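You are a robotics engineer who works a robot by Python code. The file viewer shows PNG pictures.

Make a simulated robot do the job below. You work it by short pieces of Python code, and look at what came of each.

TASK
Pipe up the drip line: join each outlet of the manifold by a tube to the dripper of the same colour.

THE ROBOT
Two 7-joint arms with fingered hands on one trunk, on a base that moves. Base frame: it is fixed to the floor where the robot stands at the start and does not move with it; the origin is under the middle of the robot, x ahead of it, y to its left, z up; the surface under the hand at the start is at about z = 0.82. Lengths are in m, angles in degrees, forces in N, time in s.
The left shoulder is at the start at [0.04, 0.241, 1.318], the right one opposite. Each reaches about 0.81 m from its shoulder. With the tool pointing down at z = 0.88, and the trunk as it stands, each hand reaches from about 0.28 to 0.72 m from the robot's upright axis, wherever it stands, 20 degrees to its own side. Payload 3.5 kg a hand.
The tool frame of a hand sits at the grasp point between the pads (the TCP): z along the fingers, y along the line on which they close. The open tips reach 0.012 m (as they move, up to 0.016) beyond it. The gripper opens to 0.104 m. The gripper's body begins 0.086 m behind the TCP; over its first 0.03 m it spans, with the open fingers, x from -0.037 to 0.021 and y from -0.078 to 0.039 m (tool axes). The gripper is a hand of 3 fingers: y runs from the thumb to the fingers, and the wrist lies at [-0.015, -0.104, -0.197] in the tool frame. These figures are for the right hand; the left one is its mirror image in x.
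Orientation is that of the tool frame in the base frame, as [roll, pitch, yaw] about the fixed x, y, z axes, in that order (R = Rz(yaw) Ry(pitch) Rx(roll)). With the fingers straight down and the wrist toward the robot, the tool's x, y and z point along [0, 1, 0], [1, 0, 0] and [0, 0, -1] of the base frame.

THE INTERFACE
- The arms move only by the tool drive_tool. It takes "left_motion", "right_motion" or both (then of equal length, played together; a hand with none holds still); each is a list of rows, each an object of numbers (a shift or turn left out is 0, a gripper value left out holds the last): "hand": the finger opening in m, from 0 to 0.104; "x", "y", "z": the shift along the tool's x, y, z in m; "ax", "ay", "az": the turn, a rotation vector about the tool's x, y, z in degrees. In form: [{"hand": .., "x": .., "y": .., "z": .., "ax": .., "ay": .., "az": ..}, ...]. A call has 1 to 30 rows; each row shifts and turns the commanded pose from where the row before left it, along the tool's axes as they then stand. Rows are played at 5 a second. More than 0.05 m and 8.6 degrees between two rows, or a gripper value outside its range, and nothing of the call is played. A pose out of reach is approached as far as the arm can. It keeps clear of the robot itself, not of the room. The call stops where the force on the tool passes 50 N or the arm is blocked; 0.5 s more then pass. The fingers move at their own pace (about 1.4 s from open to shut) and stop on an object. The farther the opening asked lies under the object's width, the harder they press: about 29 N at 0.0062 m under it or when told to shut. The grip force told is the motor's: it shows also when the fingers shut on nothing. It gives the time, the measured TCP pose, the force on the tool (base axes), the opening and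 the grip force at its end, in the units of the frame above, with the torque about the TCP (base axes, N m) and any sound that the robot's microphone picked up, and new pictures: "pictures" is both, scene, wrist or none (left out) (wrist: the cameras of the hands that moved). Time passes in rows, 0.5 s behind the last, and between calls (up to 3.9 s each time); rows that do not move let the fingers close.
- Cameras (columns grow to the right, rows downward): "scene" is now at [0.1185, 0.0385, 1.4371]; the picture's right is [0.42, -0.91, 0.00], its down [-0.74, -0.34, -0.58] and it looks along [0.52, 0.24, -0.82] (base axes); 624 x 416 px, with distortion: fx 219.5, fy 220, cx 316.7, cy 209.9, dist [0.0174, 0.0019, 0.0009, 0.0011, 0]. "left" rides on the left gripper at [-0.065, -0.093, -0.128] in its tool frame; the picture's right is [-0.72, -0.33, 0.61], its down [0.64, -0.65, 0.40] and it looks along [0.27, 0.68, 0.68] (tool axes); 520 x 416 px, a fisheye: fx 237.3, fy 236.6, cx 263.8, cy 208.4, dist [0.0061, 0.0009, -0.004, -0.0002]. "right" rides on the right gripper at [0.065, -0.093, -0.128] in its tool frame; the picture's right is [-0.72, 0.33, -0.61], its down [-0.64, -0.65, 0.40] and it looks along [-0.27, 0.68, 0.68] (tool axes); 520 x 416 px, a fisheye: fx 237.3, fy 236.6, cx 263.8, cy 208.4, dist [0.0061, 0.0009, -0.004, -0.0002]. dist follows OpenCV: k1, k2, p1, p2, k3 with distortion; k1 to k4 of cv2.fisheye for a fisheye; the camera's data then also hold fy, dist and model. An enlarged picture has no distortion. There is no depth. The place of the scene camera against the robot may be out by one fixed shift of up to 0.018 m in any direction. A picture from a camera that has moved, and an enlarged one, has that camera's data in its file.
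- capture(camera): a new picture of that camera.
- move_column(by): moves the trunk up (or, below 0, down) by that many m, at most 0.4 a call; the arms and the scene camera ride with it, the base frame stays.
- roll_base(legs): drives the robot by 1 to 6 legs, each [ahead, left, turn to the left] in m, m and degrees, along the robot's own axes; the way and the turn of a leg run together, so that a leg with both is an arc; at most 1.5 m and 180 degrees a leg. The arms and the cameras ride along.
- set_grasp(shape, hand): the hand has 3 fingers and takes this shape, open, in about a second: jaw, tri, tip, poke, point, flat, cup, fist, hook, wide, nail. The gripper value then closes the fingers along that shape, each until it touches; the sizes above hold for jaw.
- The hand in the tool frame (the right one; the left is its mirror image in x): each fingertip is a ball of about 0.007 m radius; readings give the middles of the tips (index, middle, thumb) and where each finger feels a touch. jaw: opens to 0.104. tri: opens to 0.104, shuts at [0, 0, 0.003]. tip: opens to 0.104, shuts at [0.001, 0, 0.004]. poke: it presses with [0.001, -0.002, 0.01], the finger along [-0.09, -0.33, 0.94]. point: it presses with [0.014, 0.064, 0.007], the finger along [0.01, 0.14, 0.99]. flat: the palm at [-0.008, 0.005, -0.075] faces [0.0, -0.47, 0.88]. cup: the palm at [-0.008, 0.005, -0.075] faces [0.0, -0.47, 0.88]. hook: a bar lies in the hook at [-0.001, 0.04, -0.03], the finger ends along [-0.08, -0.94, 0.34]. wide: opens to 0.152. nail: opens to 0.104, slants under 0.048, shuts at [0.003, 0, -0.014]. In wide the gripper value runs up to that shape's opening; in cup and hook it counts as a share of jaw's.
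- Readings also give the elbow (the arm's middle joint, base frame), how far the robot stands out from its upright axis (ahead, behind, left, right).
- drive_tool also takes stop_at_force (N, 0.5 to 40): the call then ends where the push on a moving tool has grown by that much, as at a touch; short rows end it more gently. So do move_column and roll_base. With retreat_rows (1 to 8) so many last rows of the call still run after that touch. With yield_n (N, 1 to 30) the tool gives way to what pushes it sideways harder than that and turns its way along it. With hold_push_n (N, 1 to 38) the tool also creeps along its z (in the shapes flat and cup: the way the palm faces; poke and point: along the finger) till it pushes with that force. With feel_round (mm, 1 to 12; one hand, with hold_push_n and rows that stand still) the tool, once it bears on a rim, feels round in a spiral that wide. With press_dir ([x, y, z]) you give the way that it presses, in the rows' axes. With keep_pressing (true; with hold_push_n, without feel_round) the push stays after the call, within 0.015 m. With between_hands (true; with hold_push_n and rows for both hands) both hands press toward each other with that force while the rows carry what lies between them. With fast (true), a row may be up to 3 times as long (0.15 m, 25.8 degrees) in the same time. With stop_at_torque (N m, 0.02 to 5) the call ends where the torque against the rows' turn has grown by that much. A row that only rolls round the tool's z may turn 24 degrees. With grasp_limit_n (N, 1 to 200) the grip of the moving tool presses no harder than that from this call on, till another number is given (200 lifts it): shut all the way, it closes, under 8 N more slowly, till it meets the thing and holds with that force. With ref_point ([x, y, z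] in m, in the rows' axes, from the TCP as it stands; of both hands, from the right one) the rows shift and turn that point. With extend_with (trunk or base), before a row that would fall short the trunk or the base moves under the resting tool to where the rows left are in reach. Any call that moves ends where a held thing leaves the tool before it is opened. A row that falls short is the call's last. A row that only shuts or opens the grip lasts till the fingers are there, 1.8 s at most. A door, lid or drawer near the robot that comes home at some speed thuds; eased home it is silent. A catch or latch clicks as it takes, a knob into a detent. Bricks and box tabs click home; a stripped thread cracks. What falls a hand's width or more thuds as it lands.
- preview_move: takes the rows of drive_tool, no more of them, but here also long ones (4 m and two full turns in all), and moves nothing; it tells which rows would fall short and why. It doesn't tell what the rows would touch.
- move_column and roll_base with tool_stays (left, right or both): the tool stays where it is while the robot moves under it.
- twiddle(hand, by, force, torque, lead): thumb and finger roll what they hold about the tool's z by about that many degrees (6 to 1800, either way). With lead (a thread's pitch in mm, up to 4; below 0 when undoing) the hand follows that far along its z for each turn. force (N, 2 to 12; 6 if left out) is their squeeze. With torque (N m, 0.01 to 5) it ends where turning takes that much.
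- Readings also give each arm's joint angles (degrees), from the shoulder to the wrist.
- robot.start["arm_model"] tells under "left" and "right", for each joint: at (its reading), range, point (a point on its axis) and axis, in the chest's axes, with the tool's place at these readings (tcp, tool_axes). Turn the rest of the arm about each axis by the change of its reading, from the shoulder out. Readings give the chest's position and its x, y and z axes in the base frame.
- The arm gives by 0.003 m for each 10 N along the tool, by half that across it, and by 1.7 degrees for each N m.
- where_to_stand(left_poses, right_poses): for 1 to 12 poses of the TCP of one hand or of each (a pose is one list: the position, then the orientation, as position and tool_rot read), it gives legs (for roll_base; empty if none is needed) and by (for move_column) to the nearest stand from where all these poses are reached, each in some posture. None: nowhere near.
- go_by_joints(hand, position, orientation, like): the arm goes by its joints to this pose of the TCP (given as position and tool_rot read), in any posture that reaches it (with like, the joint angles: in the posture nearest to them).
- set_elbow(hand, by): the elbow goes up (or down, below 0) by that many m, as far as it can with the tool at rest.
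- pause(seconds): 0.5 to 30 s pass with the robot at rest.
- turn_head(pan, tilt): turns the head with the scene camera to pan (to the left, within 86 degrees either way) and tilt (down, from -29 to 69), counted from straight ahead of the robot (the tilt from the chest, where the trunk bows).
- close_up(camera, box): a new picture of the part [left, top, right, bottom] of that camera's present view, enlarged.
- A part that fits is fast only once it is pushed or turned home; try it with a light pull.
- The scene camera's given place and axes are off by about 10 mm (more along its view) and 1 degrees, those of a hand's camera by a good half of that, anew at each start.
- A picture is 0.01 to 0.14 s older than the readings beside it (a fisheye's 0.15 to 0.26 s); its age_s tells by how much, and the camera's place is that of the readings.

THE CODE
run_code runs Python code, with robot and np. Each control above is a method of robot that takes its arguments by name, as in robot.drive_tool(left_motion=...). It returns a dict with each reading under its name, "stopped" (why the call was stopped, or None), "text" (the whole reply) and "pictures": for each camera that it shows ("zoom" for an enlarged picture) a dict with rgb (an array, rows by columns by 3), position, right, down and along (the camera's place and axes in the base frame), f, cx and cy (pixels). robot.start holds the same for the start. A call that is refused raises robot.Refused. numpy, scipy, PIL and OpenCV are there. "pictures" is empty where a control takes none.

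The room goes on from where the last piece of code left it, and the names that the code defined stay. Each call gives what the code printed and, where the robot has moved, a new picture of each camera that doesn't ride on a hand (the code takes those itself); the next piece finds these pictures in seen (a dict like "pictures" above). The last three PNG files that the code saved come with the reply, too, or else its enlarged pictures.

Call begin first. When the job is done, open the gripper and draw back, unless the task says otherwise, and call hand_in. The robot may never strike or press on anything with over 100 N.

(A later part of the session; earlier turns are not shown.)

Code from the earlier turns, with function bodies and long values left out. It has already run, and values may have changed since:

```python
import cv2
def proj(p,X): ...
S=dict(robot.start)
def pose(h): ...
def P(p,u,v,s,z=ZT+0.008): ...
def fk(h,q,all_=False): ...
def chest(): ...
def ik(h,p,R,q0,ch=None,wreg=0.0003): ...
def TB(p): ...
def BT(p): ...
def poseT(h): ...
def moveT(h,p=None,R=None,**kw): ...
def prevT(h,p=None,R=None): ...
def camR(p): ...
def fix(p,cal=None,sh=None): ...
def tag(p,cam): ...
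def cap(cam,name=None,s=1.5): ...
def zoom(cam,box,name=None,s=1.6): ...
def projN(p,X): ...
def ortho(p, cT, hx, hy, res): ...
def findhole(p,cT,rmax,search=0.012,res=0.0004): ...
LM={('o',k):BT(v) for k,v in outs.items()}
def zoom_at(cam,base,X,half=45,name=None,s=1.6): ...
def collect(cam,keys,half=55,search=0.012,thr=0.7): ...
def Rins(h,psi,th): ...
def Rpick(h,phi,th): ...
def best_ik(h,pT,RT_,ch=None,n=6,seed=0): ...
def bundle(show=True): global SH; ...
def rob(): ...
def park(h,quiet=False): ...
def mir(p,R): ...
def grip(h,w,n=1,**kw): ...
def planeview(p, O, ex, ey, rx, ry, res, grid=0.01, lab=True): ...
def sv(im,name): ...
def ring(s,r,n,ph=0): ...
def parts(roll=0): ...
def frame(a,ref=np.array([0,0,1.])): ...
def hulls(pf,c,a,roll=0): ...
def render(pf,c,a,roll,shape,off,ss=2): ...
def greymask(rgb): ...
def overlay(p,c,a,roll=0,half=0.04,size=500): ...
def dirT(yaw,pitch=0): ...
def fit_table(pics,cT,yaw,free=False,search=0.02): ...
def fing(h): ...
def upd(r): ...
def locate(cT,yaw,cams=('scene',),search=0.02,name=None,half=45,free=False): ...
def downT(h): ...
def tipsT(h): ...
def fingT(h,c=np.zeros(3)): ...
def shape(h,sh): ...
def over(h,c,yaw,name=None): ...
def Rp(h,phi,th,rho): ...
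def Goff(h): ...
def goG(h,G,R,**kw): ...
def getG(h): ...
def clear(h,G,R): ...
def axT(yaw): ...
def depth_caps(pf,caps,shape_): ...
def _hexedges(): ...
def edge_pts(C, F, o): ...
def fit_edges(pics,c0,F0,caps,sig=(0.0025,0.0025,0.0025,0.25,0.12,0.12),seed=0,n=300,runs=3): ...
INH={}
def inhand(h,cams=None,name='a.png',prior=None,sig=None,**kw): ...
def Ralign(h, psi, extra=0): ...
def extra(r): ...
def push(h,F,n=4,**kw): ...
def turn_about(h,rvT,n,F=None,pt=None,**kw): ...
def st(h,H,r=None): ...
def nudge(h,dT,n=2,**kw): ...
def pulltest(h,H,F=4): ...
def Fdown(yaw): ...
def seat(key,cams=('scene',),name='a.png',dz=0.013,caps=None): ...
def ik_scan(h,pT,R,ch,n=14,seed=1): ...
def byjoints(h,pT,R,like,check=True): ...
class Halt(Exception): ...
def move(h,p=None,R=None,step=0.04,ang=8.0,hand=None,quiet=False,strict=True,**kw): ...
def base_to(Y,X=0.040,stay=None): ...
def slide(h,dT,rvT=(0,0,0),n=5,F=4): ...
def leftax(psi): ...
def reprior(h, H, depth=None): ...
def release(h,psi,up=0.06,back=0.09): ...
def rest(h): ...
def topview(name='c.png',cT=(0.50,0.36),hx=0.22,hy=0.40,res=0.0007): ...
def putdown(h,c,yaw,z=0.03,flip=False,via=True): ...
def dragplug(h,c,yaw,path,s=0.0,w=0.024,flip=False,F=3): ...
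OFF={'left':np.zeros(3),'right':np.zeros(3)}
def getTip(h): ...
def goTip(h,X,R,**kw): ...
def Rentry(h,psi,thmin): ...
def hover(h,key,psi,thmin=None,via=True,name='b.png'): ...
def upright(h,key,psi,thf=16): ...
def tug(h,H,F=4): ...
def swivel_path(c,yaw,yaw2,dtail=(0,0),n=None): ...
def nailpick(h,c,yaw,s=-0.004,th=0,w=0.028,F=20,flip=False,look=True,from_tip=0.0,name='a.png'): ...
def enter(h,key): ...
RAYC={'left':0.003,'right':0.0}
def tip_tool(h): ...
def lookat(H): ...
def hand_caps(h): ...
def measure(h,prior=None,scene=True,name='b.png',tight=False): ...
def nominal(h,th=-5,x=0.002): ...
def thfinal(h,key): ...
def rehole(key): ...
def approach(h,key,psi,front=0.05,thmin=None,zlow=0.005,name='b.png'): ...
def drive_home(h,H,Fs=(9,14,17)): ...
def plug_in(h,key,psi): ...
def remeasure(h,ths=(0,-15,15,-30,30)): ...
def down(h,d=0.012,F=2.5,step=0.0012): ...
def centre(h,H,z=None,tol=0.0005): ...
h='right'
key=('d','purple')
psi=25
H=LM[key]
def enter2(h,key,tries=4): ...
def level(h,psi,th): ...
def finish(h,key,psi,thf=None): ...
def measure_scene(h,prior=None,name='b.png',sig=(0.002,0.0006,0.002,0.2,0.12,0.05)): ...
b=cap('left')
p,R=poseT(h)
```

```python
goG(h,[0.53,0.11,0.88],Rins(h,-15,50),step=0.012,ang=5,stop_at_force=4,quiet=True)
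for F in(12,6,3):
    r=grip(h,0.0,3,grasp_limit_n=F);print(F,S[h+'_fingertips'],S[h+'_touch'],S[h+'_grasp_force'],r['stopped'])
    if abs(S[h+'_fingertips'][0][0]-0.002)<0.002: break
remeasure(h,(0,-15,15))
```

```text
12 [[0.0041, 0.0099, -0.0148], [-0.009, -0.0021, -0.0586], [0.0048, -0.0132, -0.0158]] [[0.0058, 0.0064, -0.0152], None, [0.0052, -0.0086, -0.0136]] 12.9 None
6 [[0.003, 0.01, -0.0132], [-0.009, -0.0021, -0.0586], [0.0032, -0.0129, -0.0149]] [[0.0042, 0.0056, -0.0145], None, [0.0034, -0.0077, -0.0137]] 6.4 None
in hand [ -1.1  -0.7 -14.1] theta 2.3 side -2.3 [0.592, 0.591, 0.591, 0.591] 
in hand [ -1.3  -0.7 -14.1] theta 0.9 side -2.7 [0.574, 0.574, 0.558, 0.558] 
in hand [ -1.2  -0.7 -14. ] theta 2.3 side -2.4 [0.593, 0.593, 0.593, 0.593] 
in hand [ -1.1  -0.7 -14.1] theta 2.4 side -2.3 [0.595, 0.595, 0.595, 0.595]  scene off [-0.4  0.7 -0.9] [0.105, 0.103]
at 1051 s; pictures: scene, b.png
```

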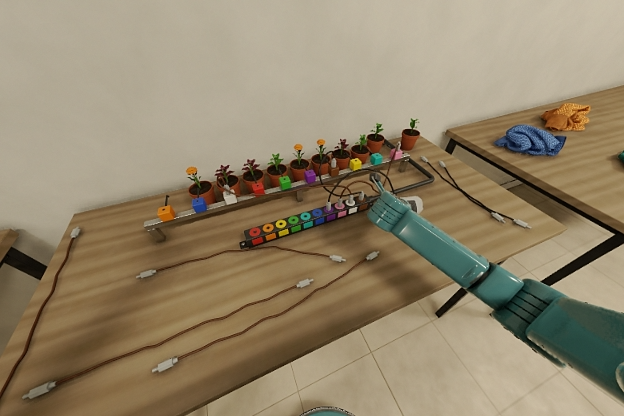

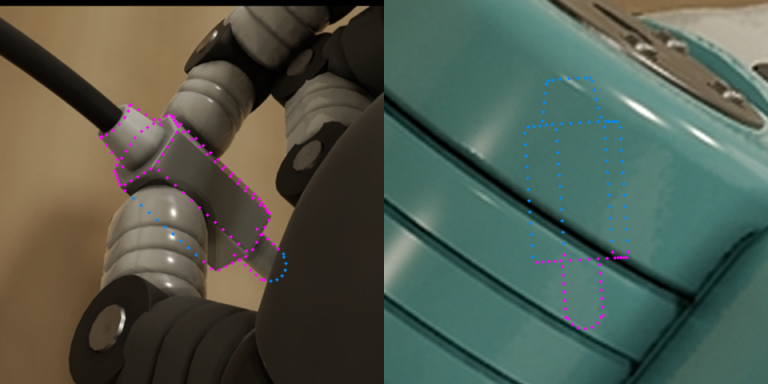

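```python
grip(h,0.0,2,grasp_limit_n=13)
goG(h,[0.56,0.15,0.97],Rins(h,10,30),step=0.015,ang=6,quiet=True)
goG(h,[0.63,0.22,0.995],Rins(h,psi,10),step=0.015,ang=6,quiet=True);upd(robot.pause(seconds=0.5))
print(S[h+'_fingertips']);measure(h,tight=True,name='a.png')
R,ex=Rentry(h,psi,5);print(ex)
goTip(h,H+[-0.05,-0.015,0.02],R,step=0.01,stop_at_force=3);upd(robot.pause(seconds=0.5));print(S[h+'_fingertips'])
z=zoom_at('scene',cap('scene'),TB(np.array([0.69,0.29,0.95])),60,'b.png');sv(cap(h)['rgb'],'c.png')
```

```text
[[0.0058, 0.0097, -0.014], [-0.009, -0.0021, -0.0586], [-0.0012, -0.0138, -0.0148]]
in hand [  1.4  -1.3 -15.3] theta -4.7 side 0.6 [0.221, 0.221, 0.221, 0.221]  scene off [-2.1 -0.5 -2.3] [0.39, 0.37]
9.67282531173726
right: p=[0.6242, 0.4378, 0.9687] rpy=[-174.3, -85.0, 31.3] F=[0.3, -1.0, -0.2] w=0.0072 g=13.5 q=[27.4, 15.3, -18.4, 84.9, -44.0, -31.8, 150.4]
[[0.0026, 0.0109, -0.0133], [-0.009, -0.0021, -0.0586], [0.0008, -0.012, -0.0145]]
at 1062 s; pictures: scene, a.png, b.png, c.png
```

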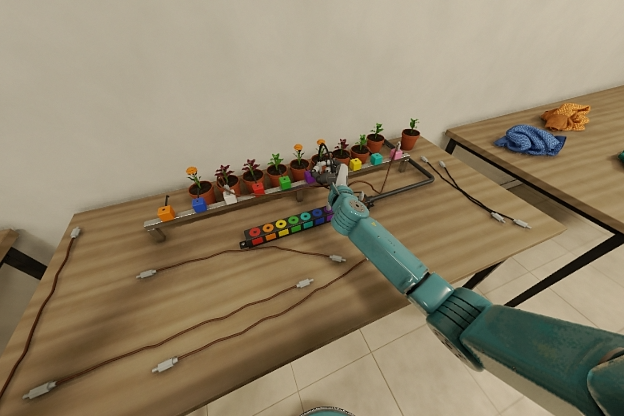

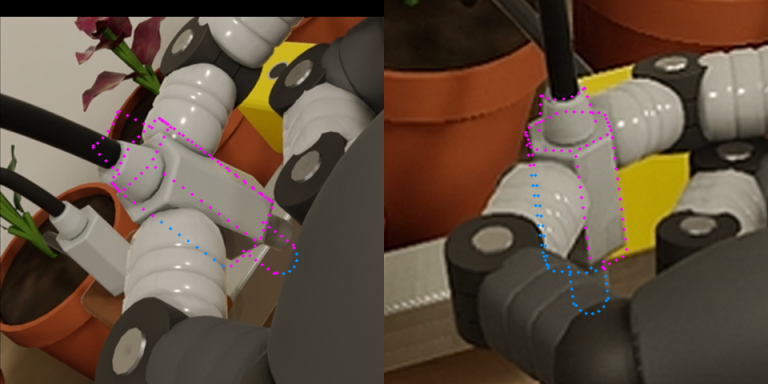

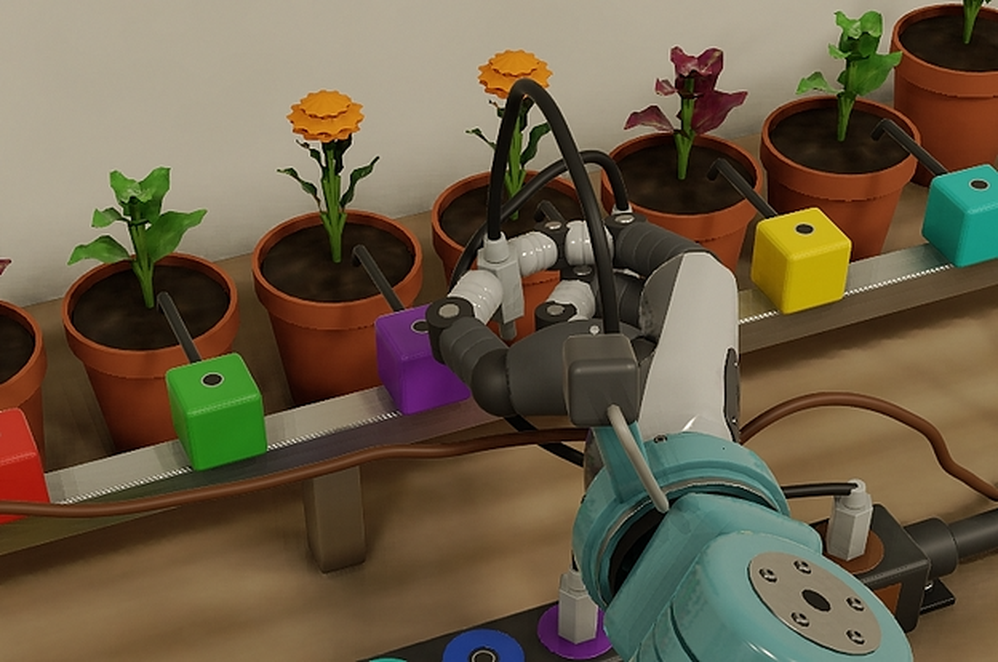

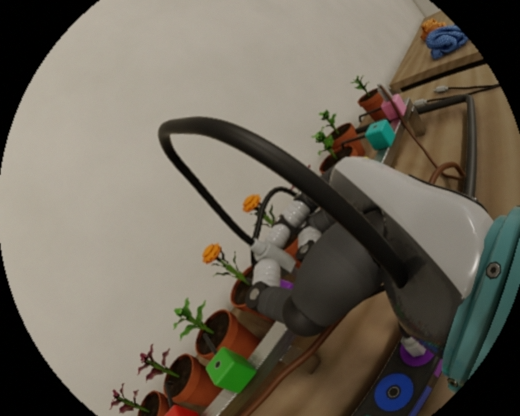

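```python
sc=remeasure(h,(0,-15));R,ex=Rentry(h,psi,5);print(ex)
if sc>0.35 and ex<18:
    goTip(h,H+[-0.03,-0.005,0.008],R,step=0.008,stop_at_force=3,quiet=True);print(S[h+'_fingertips'])
    goTip(h,H+[-0.012,0,0.006],R,step=0.006,stop_at_force=3,quiet=True)
    r=goTip(h,H+[0,0,0.005],R,step=0.005,stop_at_force=3,quiet=True);upd(robot.pause(seconds=0.5));print(S[h+'_fingertips'])
    measure(h,tight=True);st(h,H,r)
z=zoom_at('scene',cap('scene'),TB(np.array([0.71,0.30,0.95])),60,'a.png')
```

```text
in hand [ -1.4   0.2 -14.1] theta 0.7 side 5.5 [0.478, 0.478, 0.477, 0.474] 
in hand [ -1.6   0.4 -13.9] theta 0.3 side 5.2 [0.448, 0.448, 0.446, 0.441] 
in hand [ -1.3   0.1 -14.7] theta 3.3 side 6.9 [0.502, 0.502, 0.502, 0.502]  scene off [ 0.1 -1.2  0.9] [0.481, 0.477]
1.6788451636611565
[[0.0026, 0.0109, -0.0133], [-0.009, -0.0021, -0.0586], [0.0008, -0.012, -0.0145]]
[[0.0026, 0.0109, -0.0133], [-0.009, -0.0021, -0.0586], [0.0005, -0.0119, -0.0165]]
in hand [ -4.5   0.4 -15.6] theta 3.7 side 8.9 [0.479, 0.477, 0.47, 0.47]  scene off [ 0.7 -1.2  1.6] [0.498, 0.497]
  tip-hole [ 0.7 -3.6  3.7] tilt [-0.1 -2.5] F [-3.6 -4.4 -1.9]  g 12.4 touch x-x
at 1066 s; pictures: scene, b.png, a.png
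```

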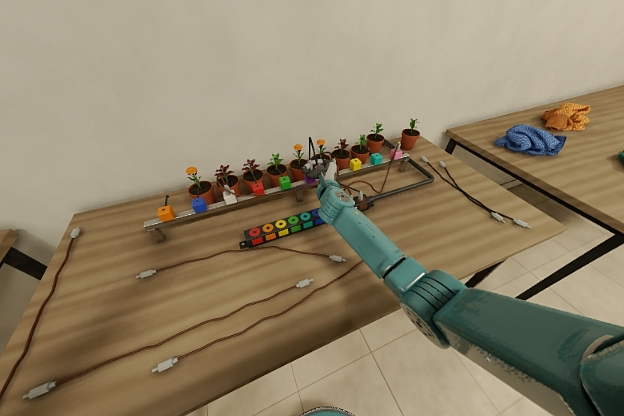

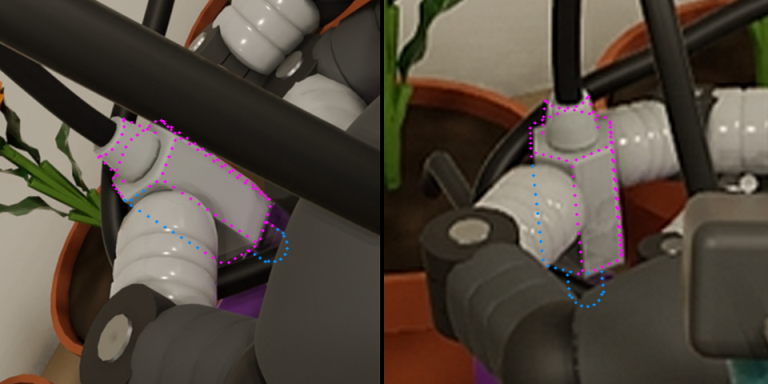

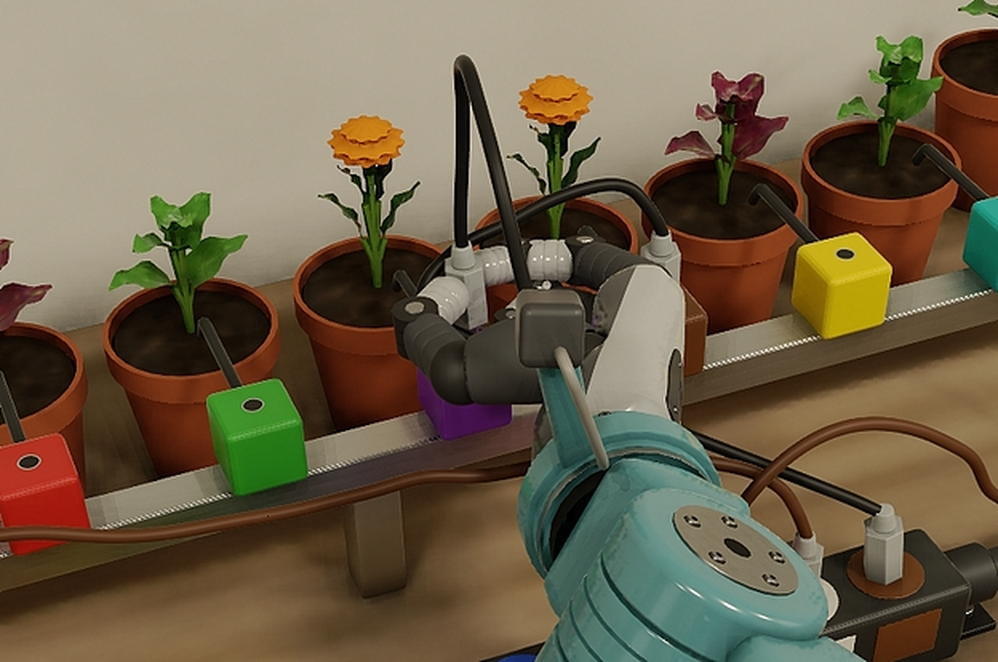

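```python
R=poseT(h)[1]
goTip(h,H+[-0.03,-0.012,0.008],R,step=0.006,quiet=True);st(h,H)
goTip(h,H+[-0.07,-0.015,0.02],R,step=0.008,quiet=True);st(h,H)
goTip(h,H+[-0.07,0.04,0.03],R,step=0.008,quiet=True,stop_at_force=3);st(h,H);print(S[h+'_fingertips'])
z=zoom_at('scene',cap('scene'),TB(np.array([0.70,0.30,0.95])),60,'a.png');sv(cap(h)['rgb'],'b.png')
```

```text
tip-hole [-29.8  -8.8   8.8] tilt [-0.6 -2.4] F [ 0.  -0.9  0. ]  g 12.9 touch x-x 
  tip-hole [-70.2 -15.9  19.3] tilt [ 0.1 -2.1] F [ 0.5  0.2 -0.5]  g 13.2 touch x-x 
  tip-hole [-69.4  40.   29.7] tilt [ 0.  -2.6] F [ 0.2 -0.  -0.7]  g 13.1 touch x-x 
[[0.0026, 0.0109, -0.0133], [-0.009, -0.0021, -0.0586], [0.002, -0.0116, -0.0163]]
at 1072 s; pictures: scene, a.png, b.png
```

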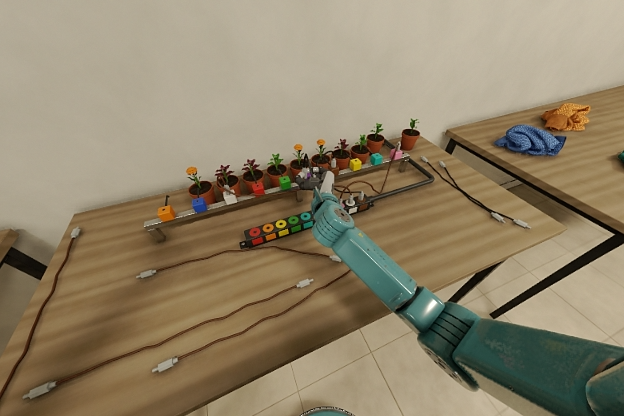

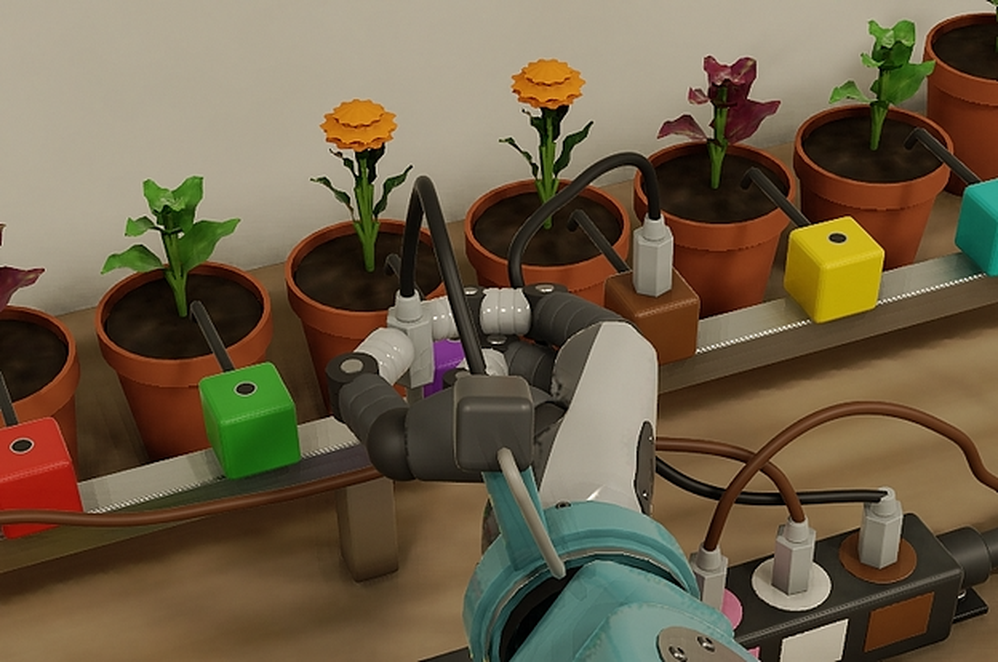

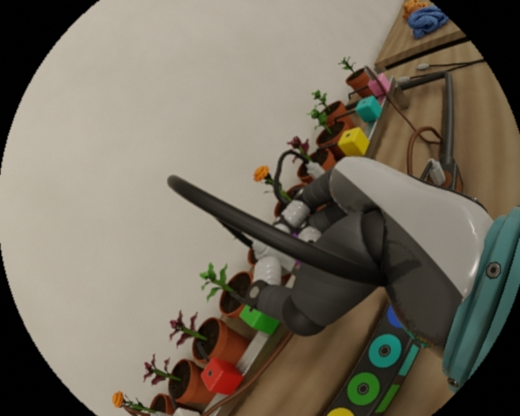

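```python
goTip(h,H+[-0.02,0.035,0.015],R,step=0.008,quiet=True,stop_at_force=3);st(h,H)
goTip(h,H+[-0.008,0.015,0.008],R,step=0.006,quiet=True,stop_at_force=3);st(h,H)
r=goTip(h,H+[0,0,0.006],R,step=0.005,quiet=True,stop_at_force=3);upd(robot.pause(seconds=0.5));st(h,H,r);print(S[h+'_fingertips'])
measure(h,tight=True);st(h,H)
z=zoom_at('scene',cap('scene'),TB(np.array([0.71,0.30,0.95])),60,'a.png')
```

```text
tip-hole [-21.8  35.3  15.6] tilt [ 0.  -2.6] F [-0.7  0.1 -0.2]  g 13.1 touch x-x 
  tip-hole [-6.7 14.7  7.5] tilt [-0.2 -2.7] F [ 0.2  0.2 -0.1]  g 12.9 touch x-x 
  tip-hole [-2.3  0.5  7.7] tilt [-0.7 -2.5] F [-0.5  0.1 -0.2]  g 13.1 touch x-x 
[[0.0026, 0.0109, -0.0133], [-0.009, -0.0021, -0.0586], [0.002, -0.0116, -0.0163]]
in hand [ -2.4  -0.4 -12.6] theta 0.4 side 7.2 [0.392, 0.392, 0.384, 0.369]  scene off [-0.1 -2.   0.8] [0.442, 0.442]
  tip-hole [-2.   1.6  8.8] tilt [-4.4 -2.4] F [-0.5  0.1 -0.2]  g 13.1 touch x-x
at 1078 s; pictures: scene, b.png, a.png
```

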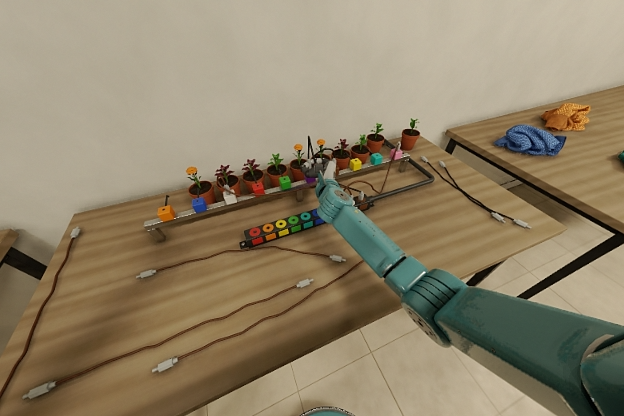

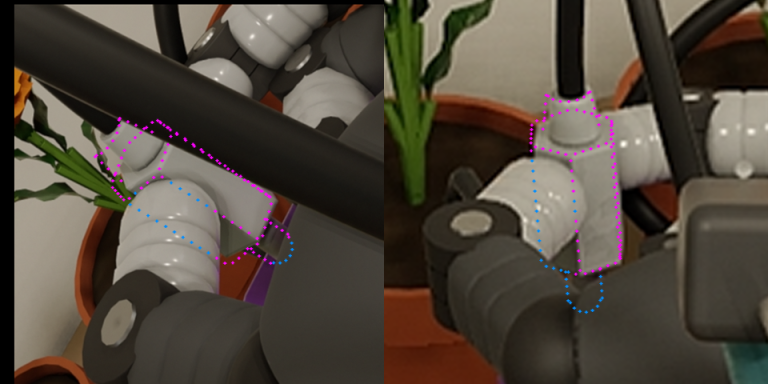

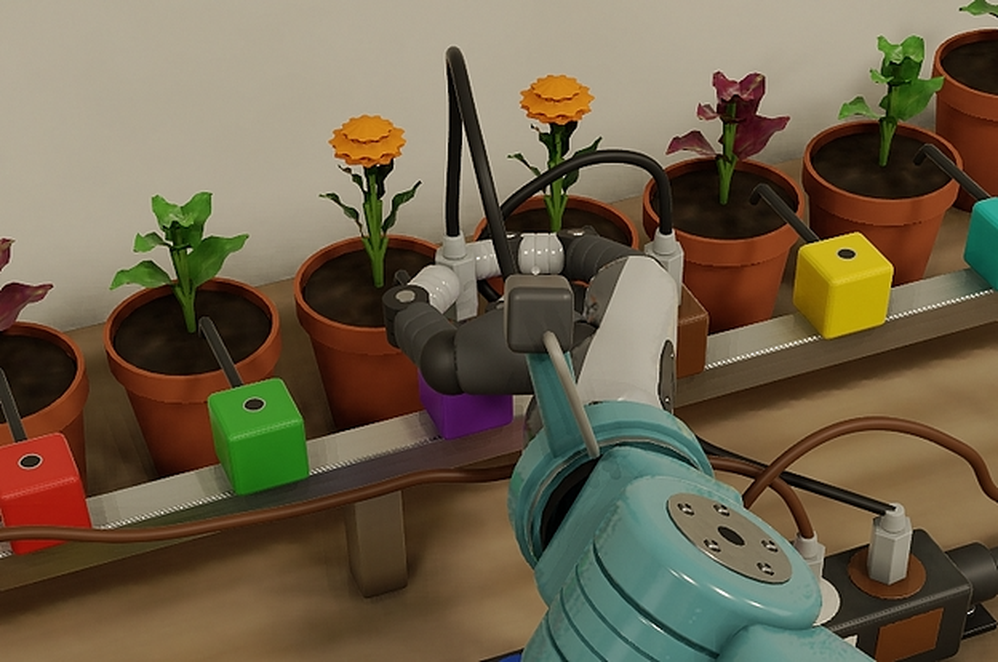

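```python
ok=enter2(h,key,tries=2);print(ok)
```

```text
tip-hole [-0.6  1.   3.1] tilt [-4.4 -2. ] F [-0.3  0.1 -0.3]  g 12.8 touch x-x 
  tip-hole [ 0.2 -1.7 -2. ] tilt [-4.3 -1.9] F [ 0.6 -0.7  3.2]  lever mm [-23.  -5.] g 13.0 touch x-x 
in hand [ -3.2   0.1 -10.6] theta -7.6 side 11.0 [0.372, 0.372, 0.368, 0.346]  scene off [-0.7 -2.2  0.2] [0.245, 0.245]
  tip-hole [-0.1 -2.1 -3.3] tilt [-9.7 -8.7] F [ 0.6 -0.7  3.2]  lever mm [-23.  -5.] g 13.0 touch x-x 
in hand [-4.5  0.1 -8.9] theta -8.8 side 12.0 [0.328, 0.328, 0.328, 0.328]  scene off [-2.2 -2.4 -1.8] [0.164, 0.163]
  tip-hole [-0.4  0.5  0.6] tilt [-10.2 -10.2] F [ 0.8 -0.4  0.2]  g 13.2 touch x-x 
  tip-hole [-0.5 -0.1  2.6] tilt [-10.2 -10.2] F [-0.2 -0.1  0. ]  g 12.7 touch x-x 
  tip-hole [ 0.2 -0.7 -4.6] tilt [-10.2 -10.3] F [ 0.3 -0.3  2.9]  lever mm [-22.  -4.] g 13.4 touch x-x 
in hand [-7.4  0.2 -9. ] theta -9.1 side 10.8 [0.285, 0.28, 0.23, 0.23]  scene off [-1.1  2.  -2.5] [0.249, 0.245]
  tip-hole [-0.7 -0.1 -7.5] tilt [-11.1  -9.3] F [ 0.3 -0.3  2.9]  lever mm [-21.  -4.] g 13.4 touch x-x 
True
at 1089 s; pictures: scene, b.png
```

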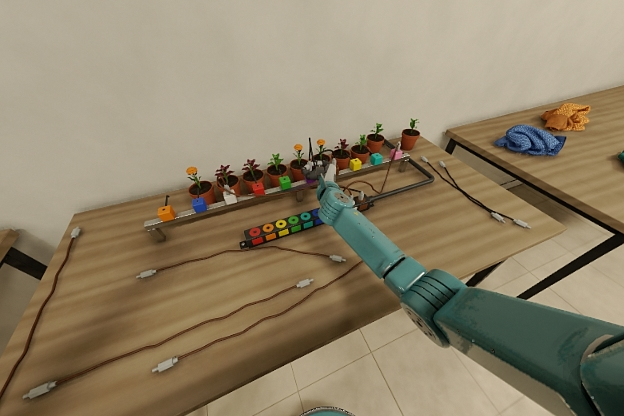

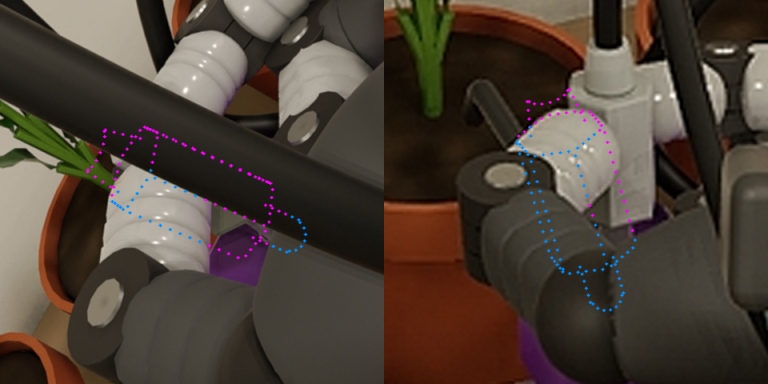

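```python
res=[measure_scene(h,nominal(h,th0,0.001),name=None) for th0 in(0,-10,10)]
INH[h]=max(res,key=lambda q:q[0])[1];sc,ih=measure_scene(h,INH[h]);INH[h]=ih;OFF[h]=np.zeros(3)
print(RAYC);st(h,H);print(S[h+'_fingertips'],S[h+'_touch'],getG(h)-H)
f=seat(key,('scene',),dz=0.021)
```

```text
scene: in hand [  0.3   0.4 -15.4] theta 2.9 side 3.4 [0.432, 0.432, 0.431, 0.431]
scene: in hand [ -0.1   0.5 -15.5] theta -0.3 side 0.1 [0.415, 0.415, 0.415, 0.415]
scene: in hand [  0.3   0.4 -15.5] theta 3.0 side 3.5 [0.426, 0.426, 0.425, 0.425]
scene: in hand [  0.5   0.2 -15.7] theta 3.6 side 4.1 [0.445, 0.445, 0.444, 0.444]
{'left': 0.003, 'right': 0.0}
  tip-hole [-1.8  1.1  0.2] tilt [-2.8  2.1] F [ 0.3 -0.3  2.9]  lever mm [-19.  -6.] g 13.4 touch x-x 
[[0.0026, 0.0109, -0.0133], [-0.009, -0.0021, -0.0586], [0.002, -0.0116, -0.0163]] [[0.003, 0.0075, -0.0141], None, [0.0023, -0.0073, -0.0147]] [0.0003 0.0006 0.0257]
('d', 'purple') centre-hole [ 0.2  0.  23.2] gap 11.2 tilt [-2.6  1.6] vertex 37 [0.436, 0.435, 0.452]
at 1089 s; pictures: b.png, a.png
```

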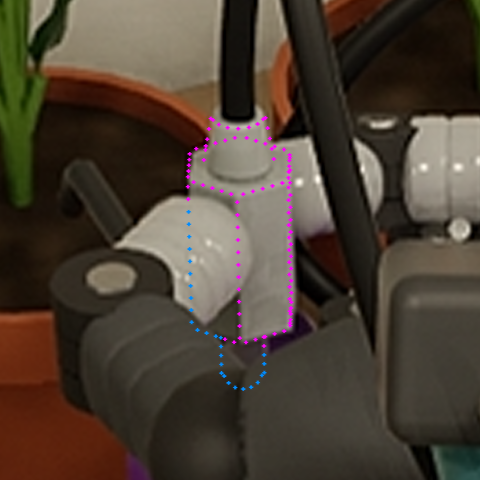

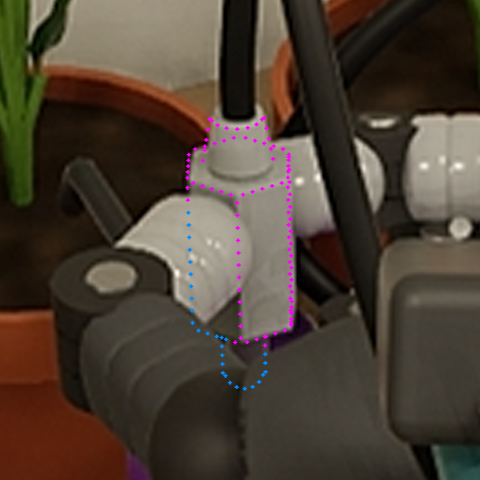

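```python
def mscene(h,name='b.png'):
    sc,ih=measure_scene(h,INH[h],name=name,sig=(0.0015,0.0005,0.0012,0.2,0.08,0.04));INH[h]=ih;OFF[h]=np.zeros(3);return sc
def enter2(h,key,tries=3,scene_only=False,first_lift=False):
    H=LM[key];ms=(lambda name='b.png':mscene(h,name)) if scene_only else (lambda name='b.png':measure(h,tight=True,name=name))
    for i in range(tries):
        if i or first_lift:
            nudge(h,[0,0,0.004],2);upd(robot.pause(seconds=0.5));ms(None);st(h,H)
        centre(h,H,z=0.002)
        r=down(h,0.014,2.0);r=push(h,3.5,4);st(h,H,r);d0=-(getTip(h)-H)[2]
        sc=ms();st(h,H);e=getTip(h)-H
        if sc<0.36: print('poor fit');return False
        if (d0-e[2])/2>0.0029 and np.linalg.norm(e[:2])<0.0028: return True
    return False
ok=enter2(h,key,tries=1,scene_only=True,first_lift=True);print(ok)
```

```text
scene: in hand [  0.5   0.3 -16.3] theta 2.6 side 5.3 [0.468, 0.468, 0.468, 0.468]
  tip-hole [-2.8  0.6  3. ] tilt [-2.9  0.8] F [-0.3  1.2 -1.1]  g 12.3 touch x-x 
  tip-hole [-0.3  0.8  2.7] tilt [-3.1  0.8] F [-0.4  0.3  0.7]  g 12.7 touch x-x 
  tip-hole [ 1.1  1.3 -2.4] tilt [-3.1  0.6] F [ 0.3 -0.3  2.5]  g 12.4 touch x-x 
scene: in hand [  0.7   0.3 -17.1] theta 0.8 side 5.6 [0.477, 0.477, 0.477, 0.476]
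  tip-hole [-0.2  0.5 -2. ] tilt [-4.6 -0.4] F [ 0.3 -0.3  2.5]  g 12.4 touch x-x 
False
at 1095 s; pictures: scene, b.png
```

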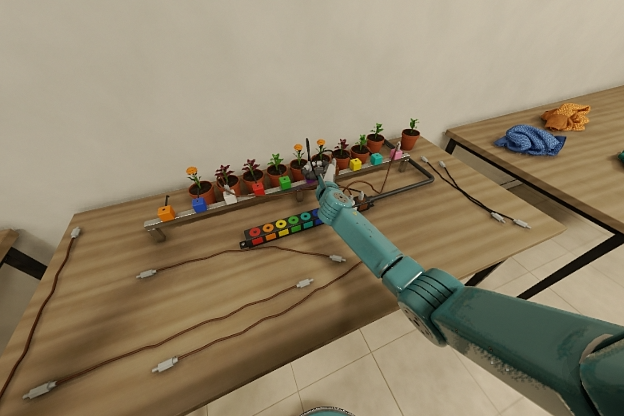

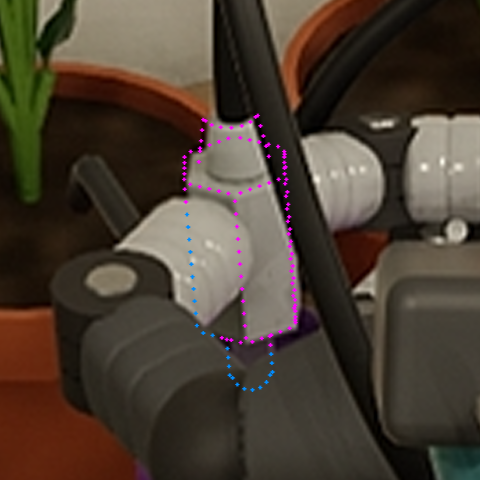

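```python
r=push(h,6,4);st(h,H,r);print(S[h+'_wrist_torque'],S[h+'_touch'])
mscene(h);st(h,H)
z=zoom_at('scene',cap('scene'),TB(np.array([0.70,0.30,0.95])),60,'a.png');sv(cap(h)['rgb'],'c.png')
```

```text
tip-hole [-1.3 -1.7 -2.1] tilt [-4.6 -0.5] F [ 0.7 -0.7  4.9]  lever mm [-18.  -1.] g 13.0 touch x-x 
[-0.09, 0.14, 0.01] [[0.0033, 0.0072, -0.0146], None, [0.0031, -0.0063, -0.0152]]
scene: in hand [ -0.   -0.3 -14.6] theta 0.1 side 6.4 [0.483, 0.47, 0.422, 0.422]
  tip-hole [ 0.6 -0.4 -3. ] tilt [-4.9 -1.5] F [ 0.7 -0.7  4.9]  lever mm [-20.  -2.] g 13.0 touch x-x
at 1096 s; pictures: scene, b.png, a.png, c.png
```

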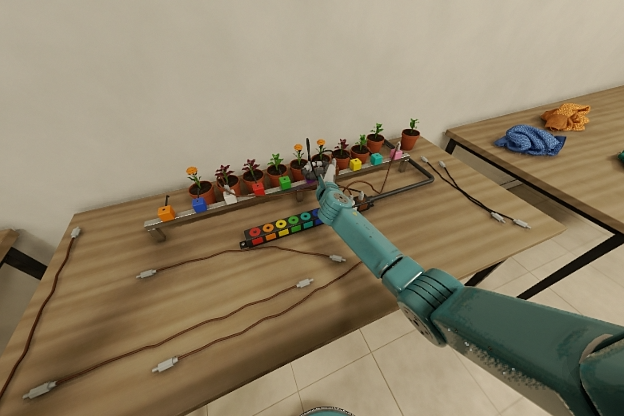

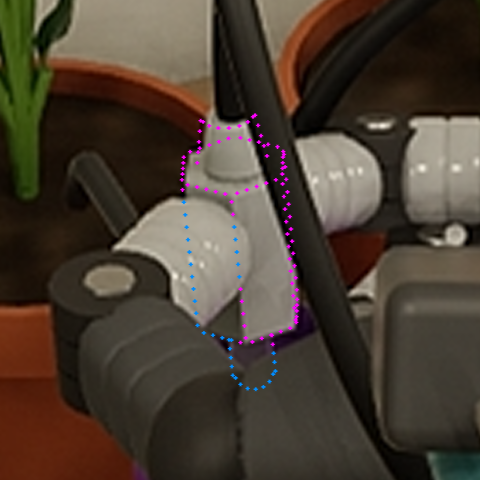

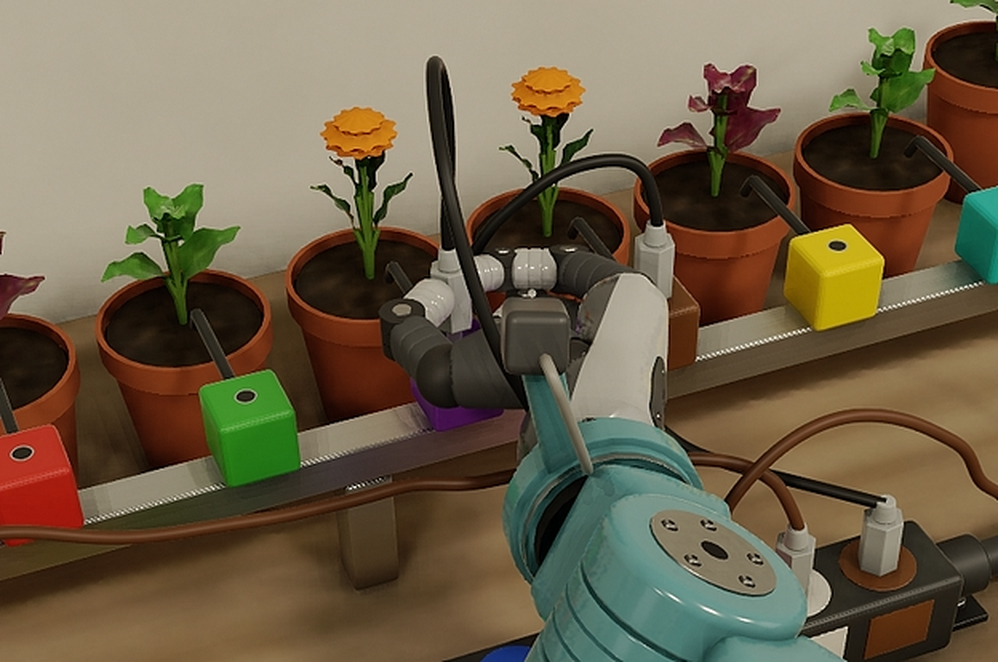

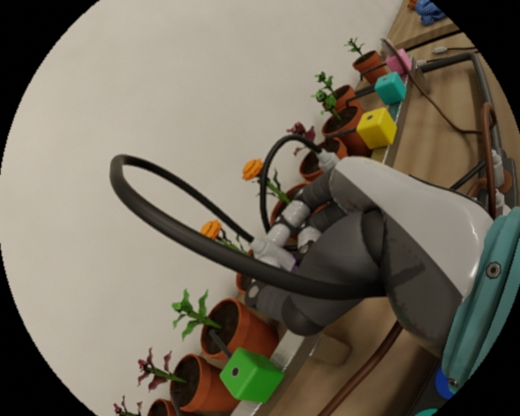

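```python
def ft(h,n=4):
    Fs=[];Ms=[]
    for i in range(n):
        upd(robot.pause(seconds=0.5));Fs.append(BT(S[h+'_wrist_force']));Ms.append(BT(S[h+'_wrist_torque']))
    F=np.mean(Fs,0);M=np.mean(Ms,0)+np.cross(poseT(h)[0]-getTip(h),F);print('tip',((getTip(h)-H)*1000).round(1),'F',F.round(2),'M',M.round(3),S[h+'_touch']);return F,M
F1,M1=ft(h)
nudge(h,[0,0,0.004],2);F0,M0=ft(h)
dF=F1-F0;dM=M1-M0;print('lever',np.array([-dM[1],dM[0]])/dF[2]*1000)
```

```text
tip [ 0.8 -0.3 -3.5] F [-0.28 -0.22  5.4 ] M [ 0.008  0.062 -0.009] [[0.0028, 0.0066, -0.0145], None, [0.0034, -0.0066, -0.0144]]
tip [ 1.2  0.4 -4. ] F [-0.45  0.3  -0.8 ] M [-0.007  0.011 -0.003] [[0.0031, 0.0072, -0.0137], None, [0.0022, -0.0065, -0.015]]
lever [-8.1094  2.5706]
at 1101 s; pictures: scene
```

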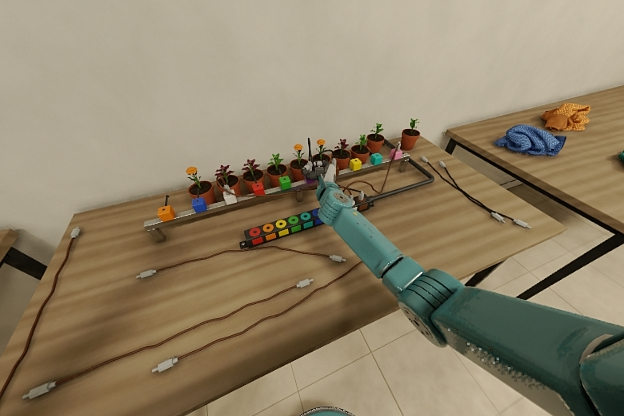

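```python
r=push(h,4,4);st(h,H,r)
ok=finish(h,key,psi,thf=9)
f=seat(key,('scene',))
```

```text
tip-hole [ 1.8 -0.1 -4.4] tilt [-4.8 -1.5] F [-0.4  0.2  4.5]  lever mm [-17.  -5.] g 13.1 touch x-x 
  tip-hole [ 1.9  0.7 -4.6] tilt [-5.4 -1.9] F [ 0.3 -0.3  3.9]  lever mm [-17.  -3.] g 13.5 touch x-x 
  tip-hole [ 0.4  0.8 -4.8] tilt [0. 0.] F [1.8 0.5 4.5]  lever mm [ 1. -3.] g 13.2 touch x-x 
  tip-hole [ 2.3 -1.2 -5.9] tilt [ 1.5 -6.3] F [0.6 1.5 3.7]  lever mm [-18.   3.] g 13.1 touch x-x 
  tip-hole [ 3.3 -2.4 -9.5] tilt [ 1.8 -6.3] F [0.5 0.7 7.8]  lever mm [-12.   2.] g 25.3 touch x-x 
  tip-hole [  4.2  -2.4 -10.5] tilt [ 1.9 -6.6] F [-0.1  0.7 12.9]  lever mm [-3.  2.] g 24.8 touch x-x 
  tip-hole [  3.4  -3.  -12.1] tilt [ 1.9 -6.6] F [-0.6 -0.2 15. ]  lever mm [-10.  -4.] g 24.5 touch xxx 
   >> heard: snap
SNAP
('d', 'purple') centre-hole [ 0.5 -0.2 14.4] gap 2.4 tilt [-0.8  0.4] vertex 37 [0.489, 0.496, 0.505]
at 1112 s; pictures: scene, a.png
```

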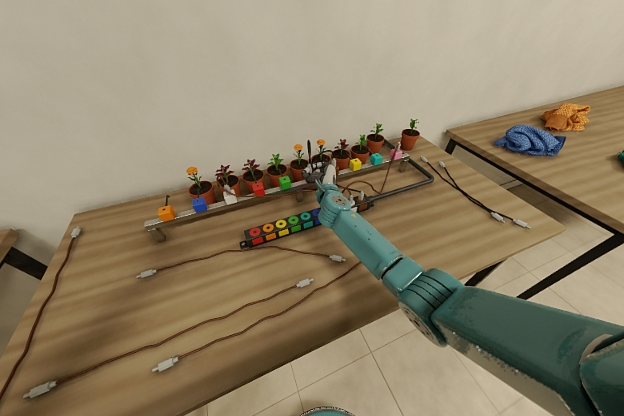

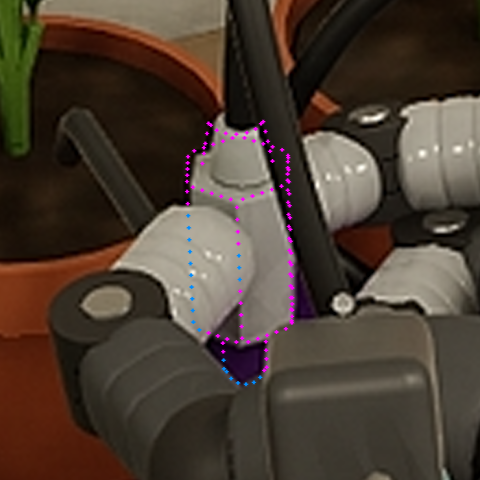

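```python
r=push(h,4,3);level(h,psi,18);st(h,H)
r=push(h,10,4);st(h,H,r);r=push(h,14,5);st(h,H,r)
f=seat(key,('scene',))
```

```text
tip-hole [  0.7  -3.8 -11.1] tilt [-5.7 -9.6] F [3.3 1.  4. ]  lever mm [19.  3.] g 25.0 touch x-x 
  tip-hole [  0.8  -3.7 -11.5] tilt [-5.5 -9.7] F [ 3.2  1.  10.2]  lever mm [3. 2.] g 24.7 touch x-x 
  tip-hole [  0.4  -2.8 -13.4] tilt [-5.3 -9.7] F [ 4.1  0.8 13.3]  lever mm [1. 3.] g 25.1 touch x-x 
('d', 'purple') centre-hole [ 1.   1.6 14.6] gap 2.6 tilt [1.4 4.2] vertex 40 [0.237, 0.266, 0.272]
at 1116 s; pictures: scene, a.png
```

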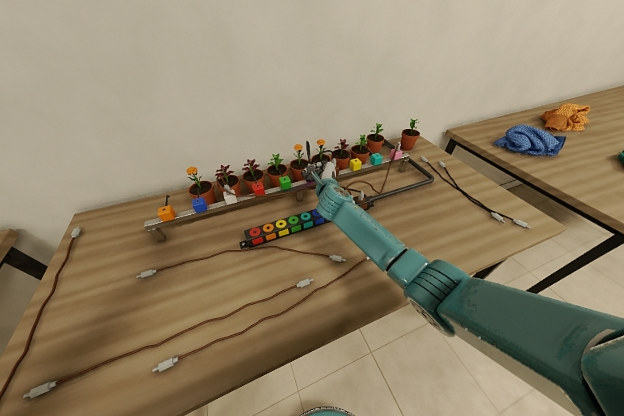

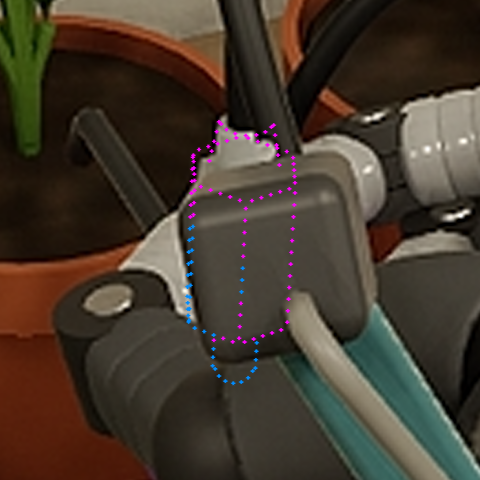

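```python
r=push(h,3,4);r=grip(h,0.032,3,grasp_limit_n=200);extra(r)
p,R=poseT(h);r=moveT(h,p-0.03*axT(psi)+[0,0,0.006],R,step=0.008,stop_at_force=4)
p,R=poseT(h);r=moveT(h,p+[-0.04,-0.06,0.02],R,step=0.008,stop_at_force=3)
z=zoom_at('scene',cap('scene'),TB(np.array([0.68,0.28,0.95])),60,'a.png');sv(cap(h)['rgb'],'b.png')
```

```text
right: p=[0.6399, 0.4402, 0.9371] rpy=[-179.4, -72.2, 36.6] F=[-0.4, 0.0, -0.2] w=0.0332 g=0.1 q=[32.5, 16.4, -21.6, 80.6, -29.0, -38.8, 133.2]
right: p=[0.6141, 0.3732, 0.957] rpy=[-179.1, -72.2, 36.3] F=[-0.8, -0.1, -0.5] w=0.0332 g=0.1 q=[25.3, 27.8, -18.4, 93.6, -18.3, -41.0, 130.3]
at 1124 s; pictures: scene, a.png, b.png
```

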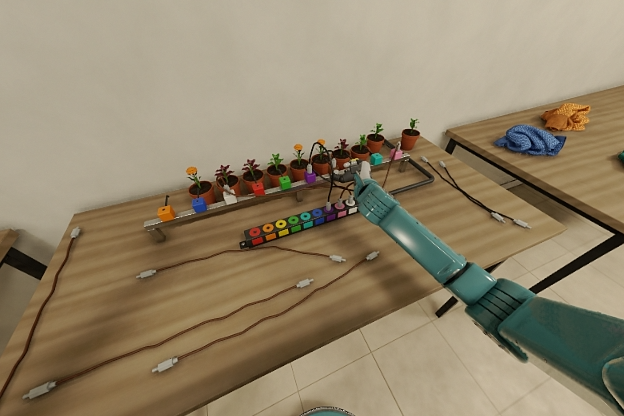

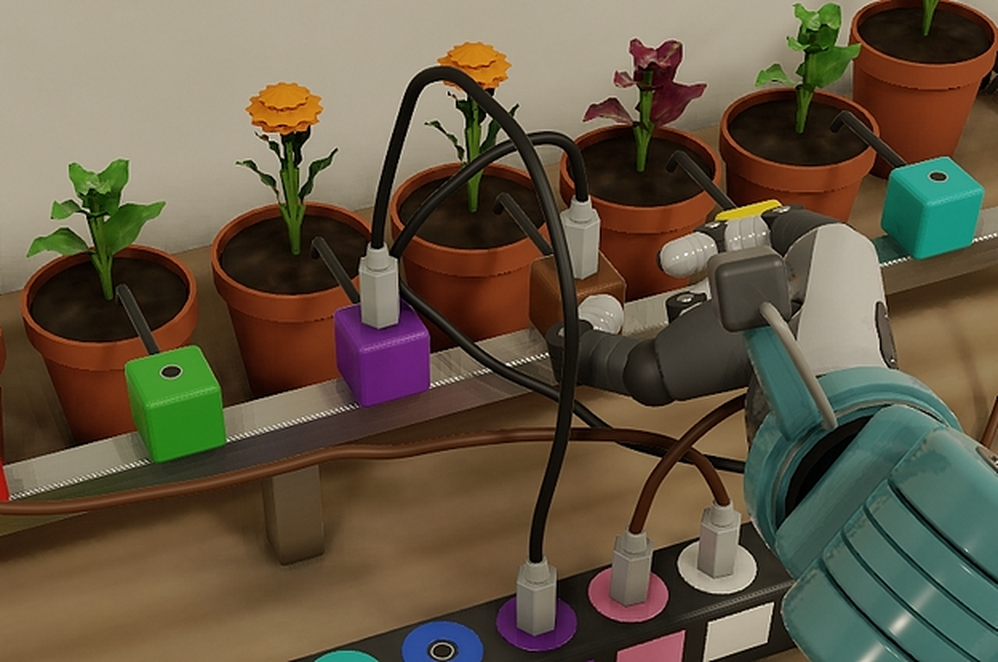

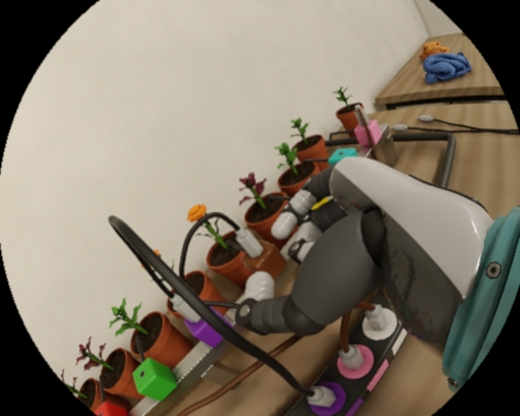

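```python
p,R=poseT(h);r=moveT(h,p+[-0.06,-0.04,0.04],R,step=0.012,stop_at_force=3,quiet=True)
rest(h)
ims=[]
for k in [('d','purple'),('d','brown'),('o','purple'),('o','pink'),('o','white'),('o','brown')]:
    f=seat(k,('scene',),name=None);ims.append(cv2.resize(f['img'],(360,360)))
sv(np.vstack([np.hstack(ims[:3]),np.hstack(ims[3:])]),'a.png')
z=zoom_at('scene',cap('scene'),TB(np.array([0.66,0.42,0.90])),110,'b.png')
```

```text
right: p=[0.4135, 0.3139, 1.0999] rpy=[-179.5, -25.2, 76.7] F=[0.0, 0.2, 0.3] w=0.0332 g=0.0 q=[34.2, 83.0, -11.2, 131.0, 68.9, -72.5, 78.1]
('d', 'purple') centre-hole [ 0.1 -0.1 13.6] gap 1.6 tilt [-1.2  0. ] vertex 33 [0.551, 0.569, 0.571]
('d', 'brown') centre-hole [-0.1 -0.1 13.2] gap 1.2 tilt [-1.1 -2.4] vertex 42 [0.528, 0.523, 0.537]
('o', 'purple') centre-hole [ 0.7  0.5 13.6] gap 1.6 tilt [-2.3 -0.6] vertex 27 [0.497, 0.518, 0.518]
('o', 'pink') centre-hole [ 0.   0.1 13.4] gap 1.4 tilt [-1.5  1.1] vertex 24 [0.454, 0.47, 0.462]
('o', 'white') centre-hole [ 0.6  0.8 13.5] gap 1.5 tilt [-1.1 -0.5] vertex 23 [0.473, 0.489, 0.48]
('o', 'brown') centre-hole [ 0.4  0.1 13.1] gap 1.1 tilt [ 0.6 -2.8] vertex 34 [0.482, 0.496, 0.501]
at 1130 s; pictures: scene, a.png, b.png
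```

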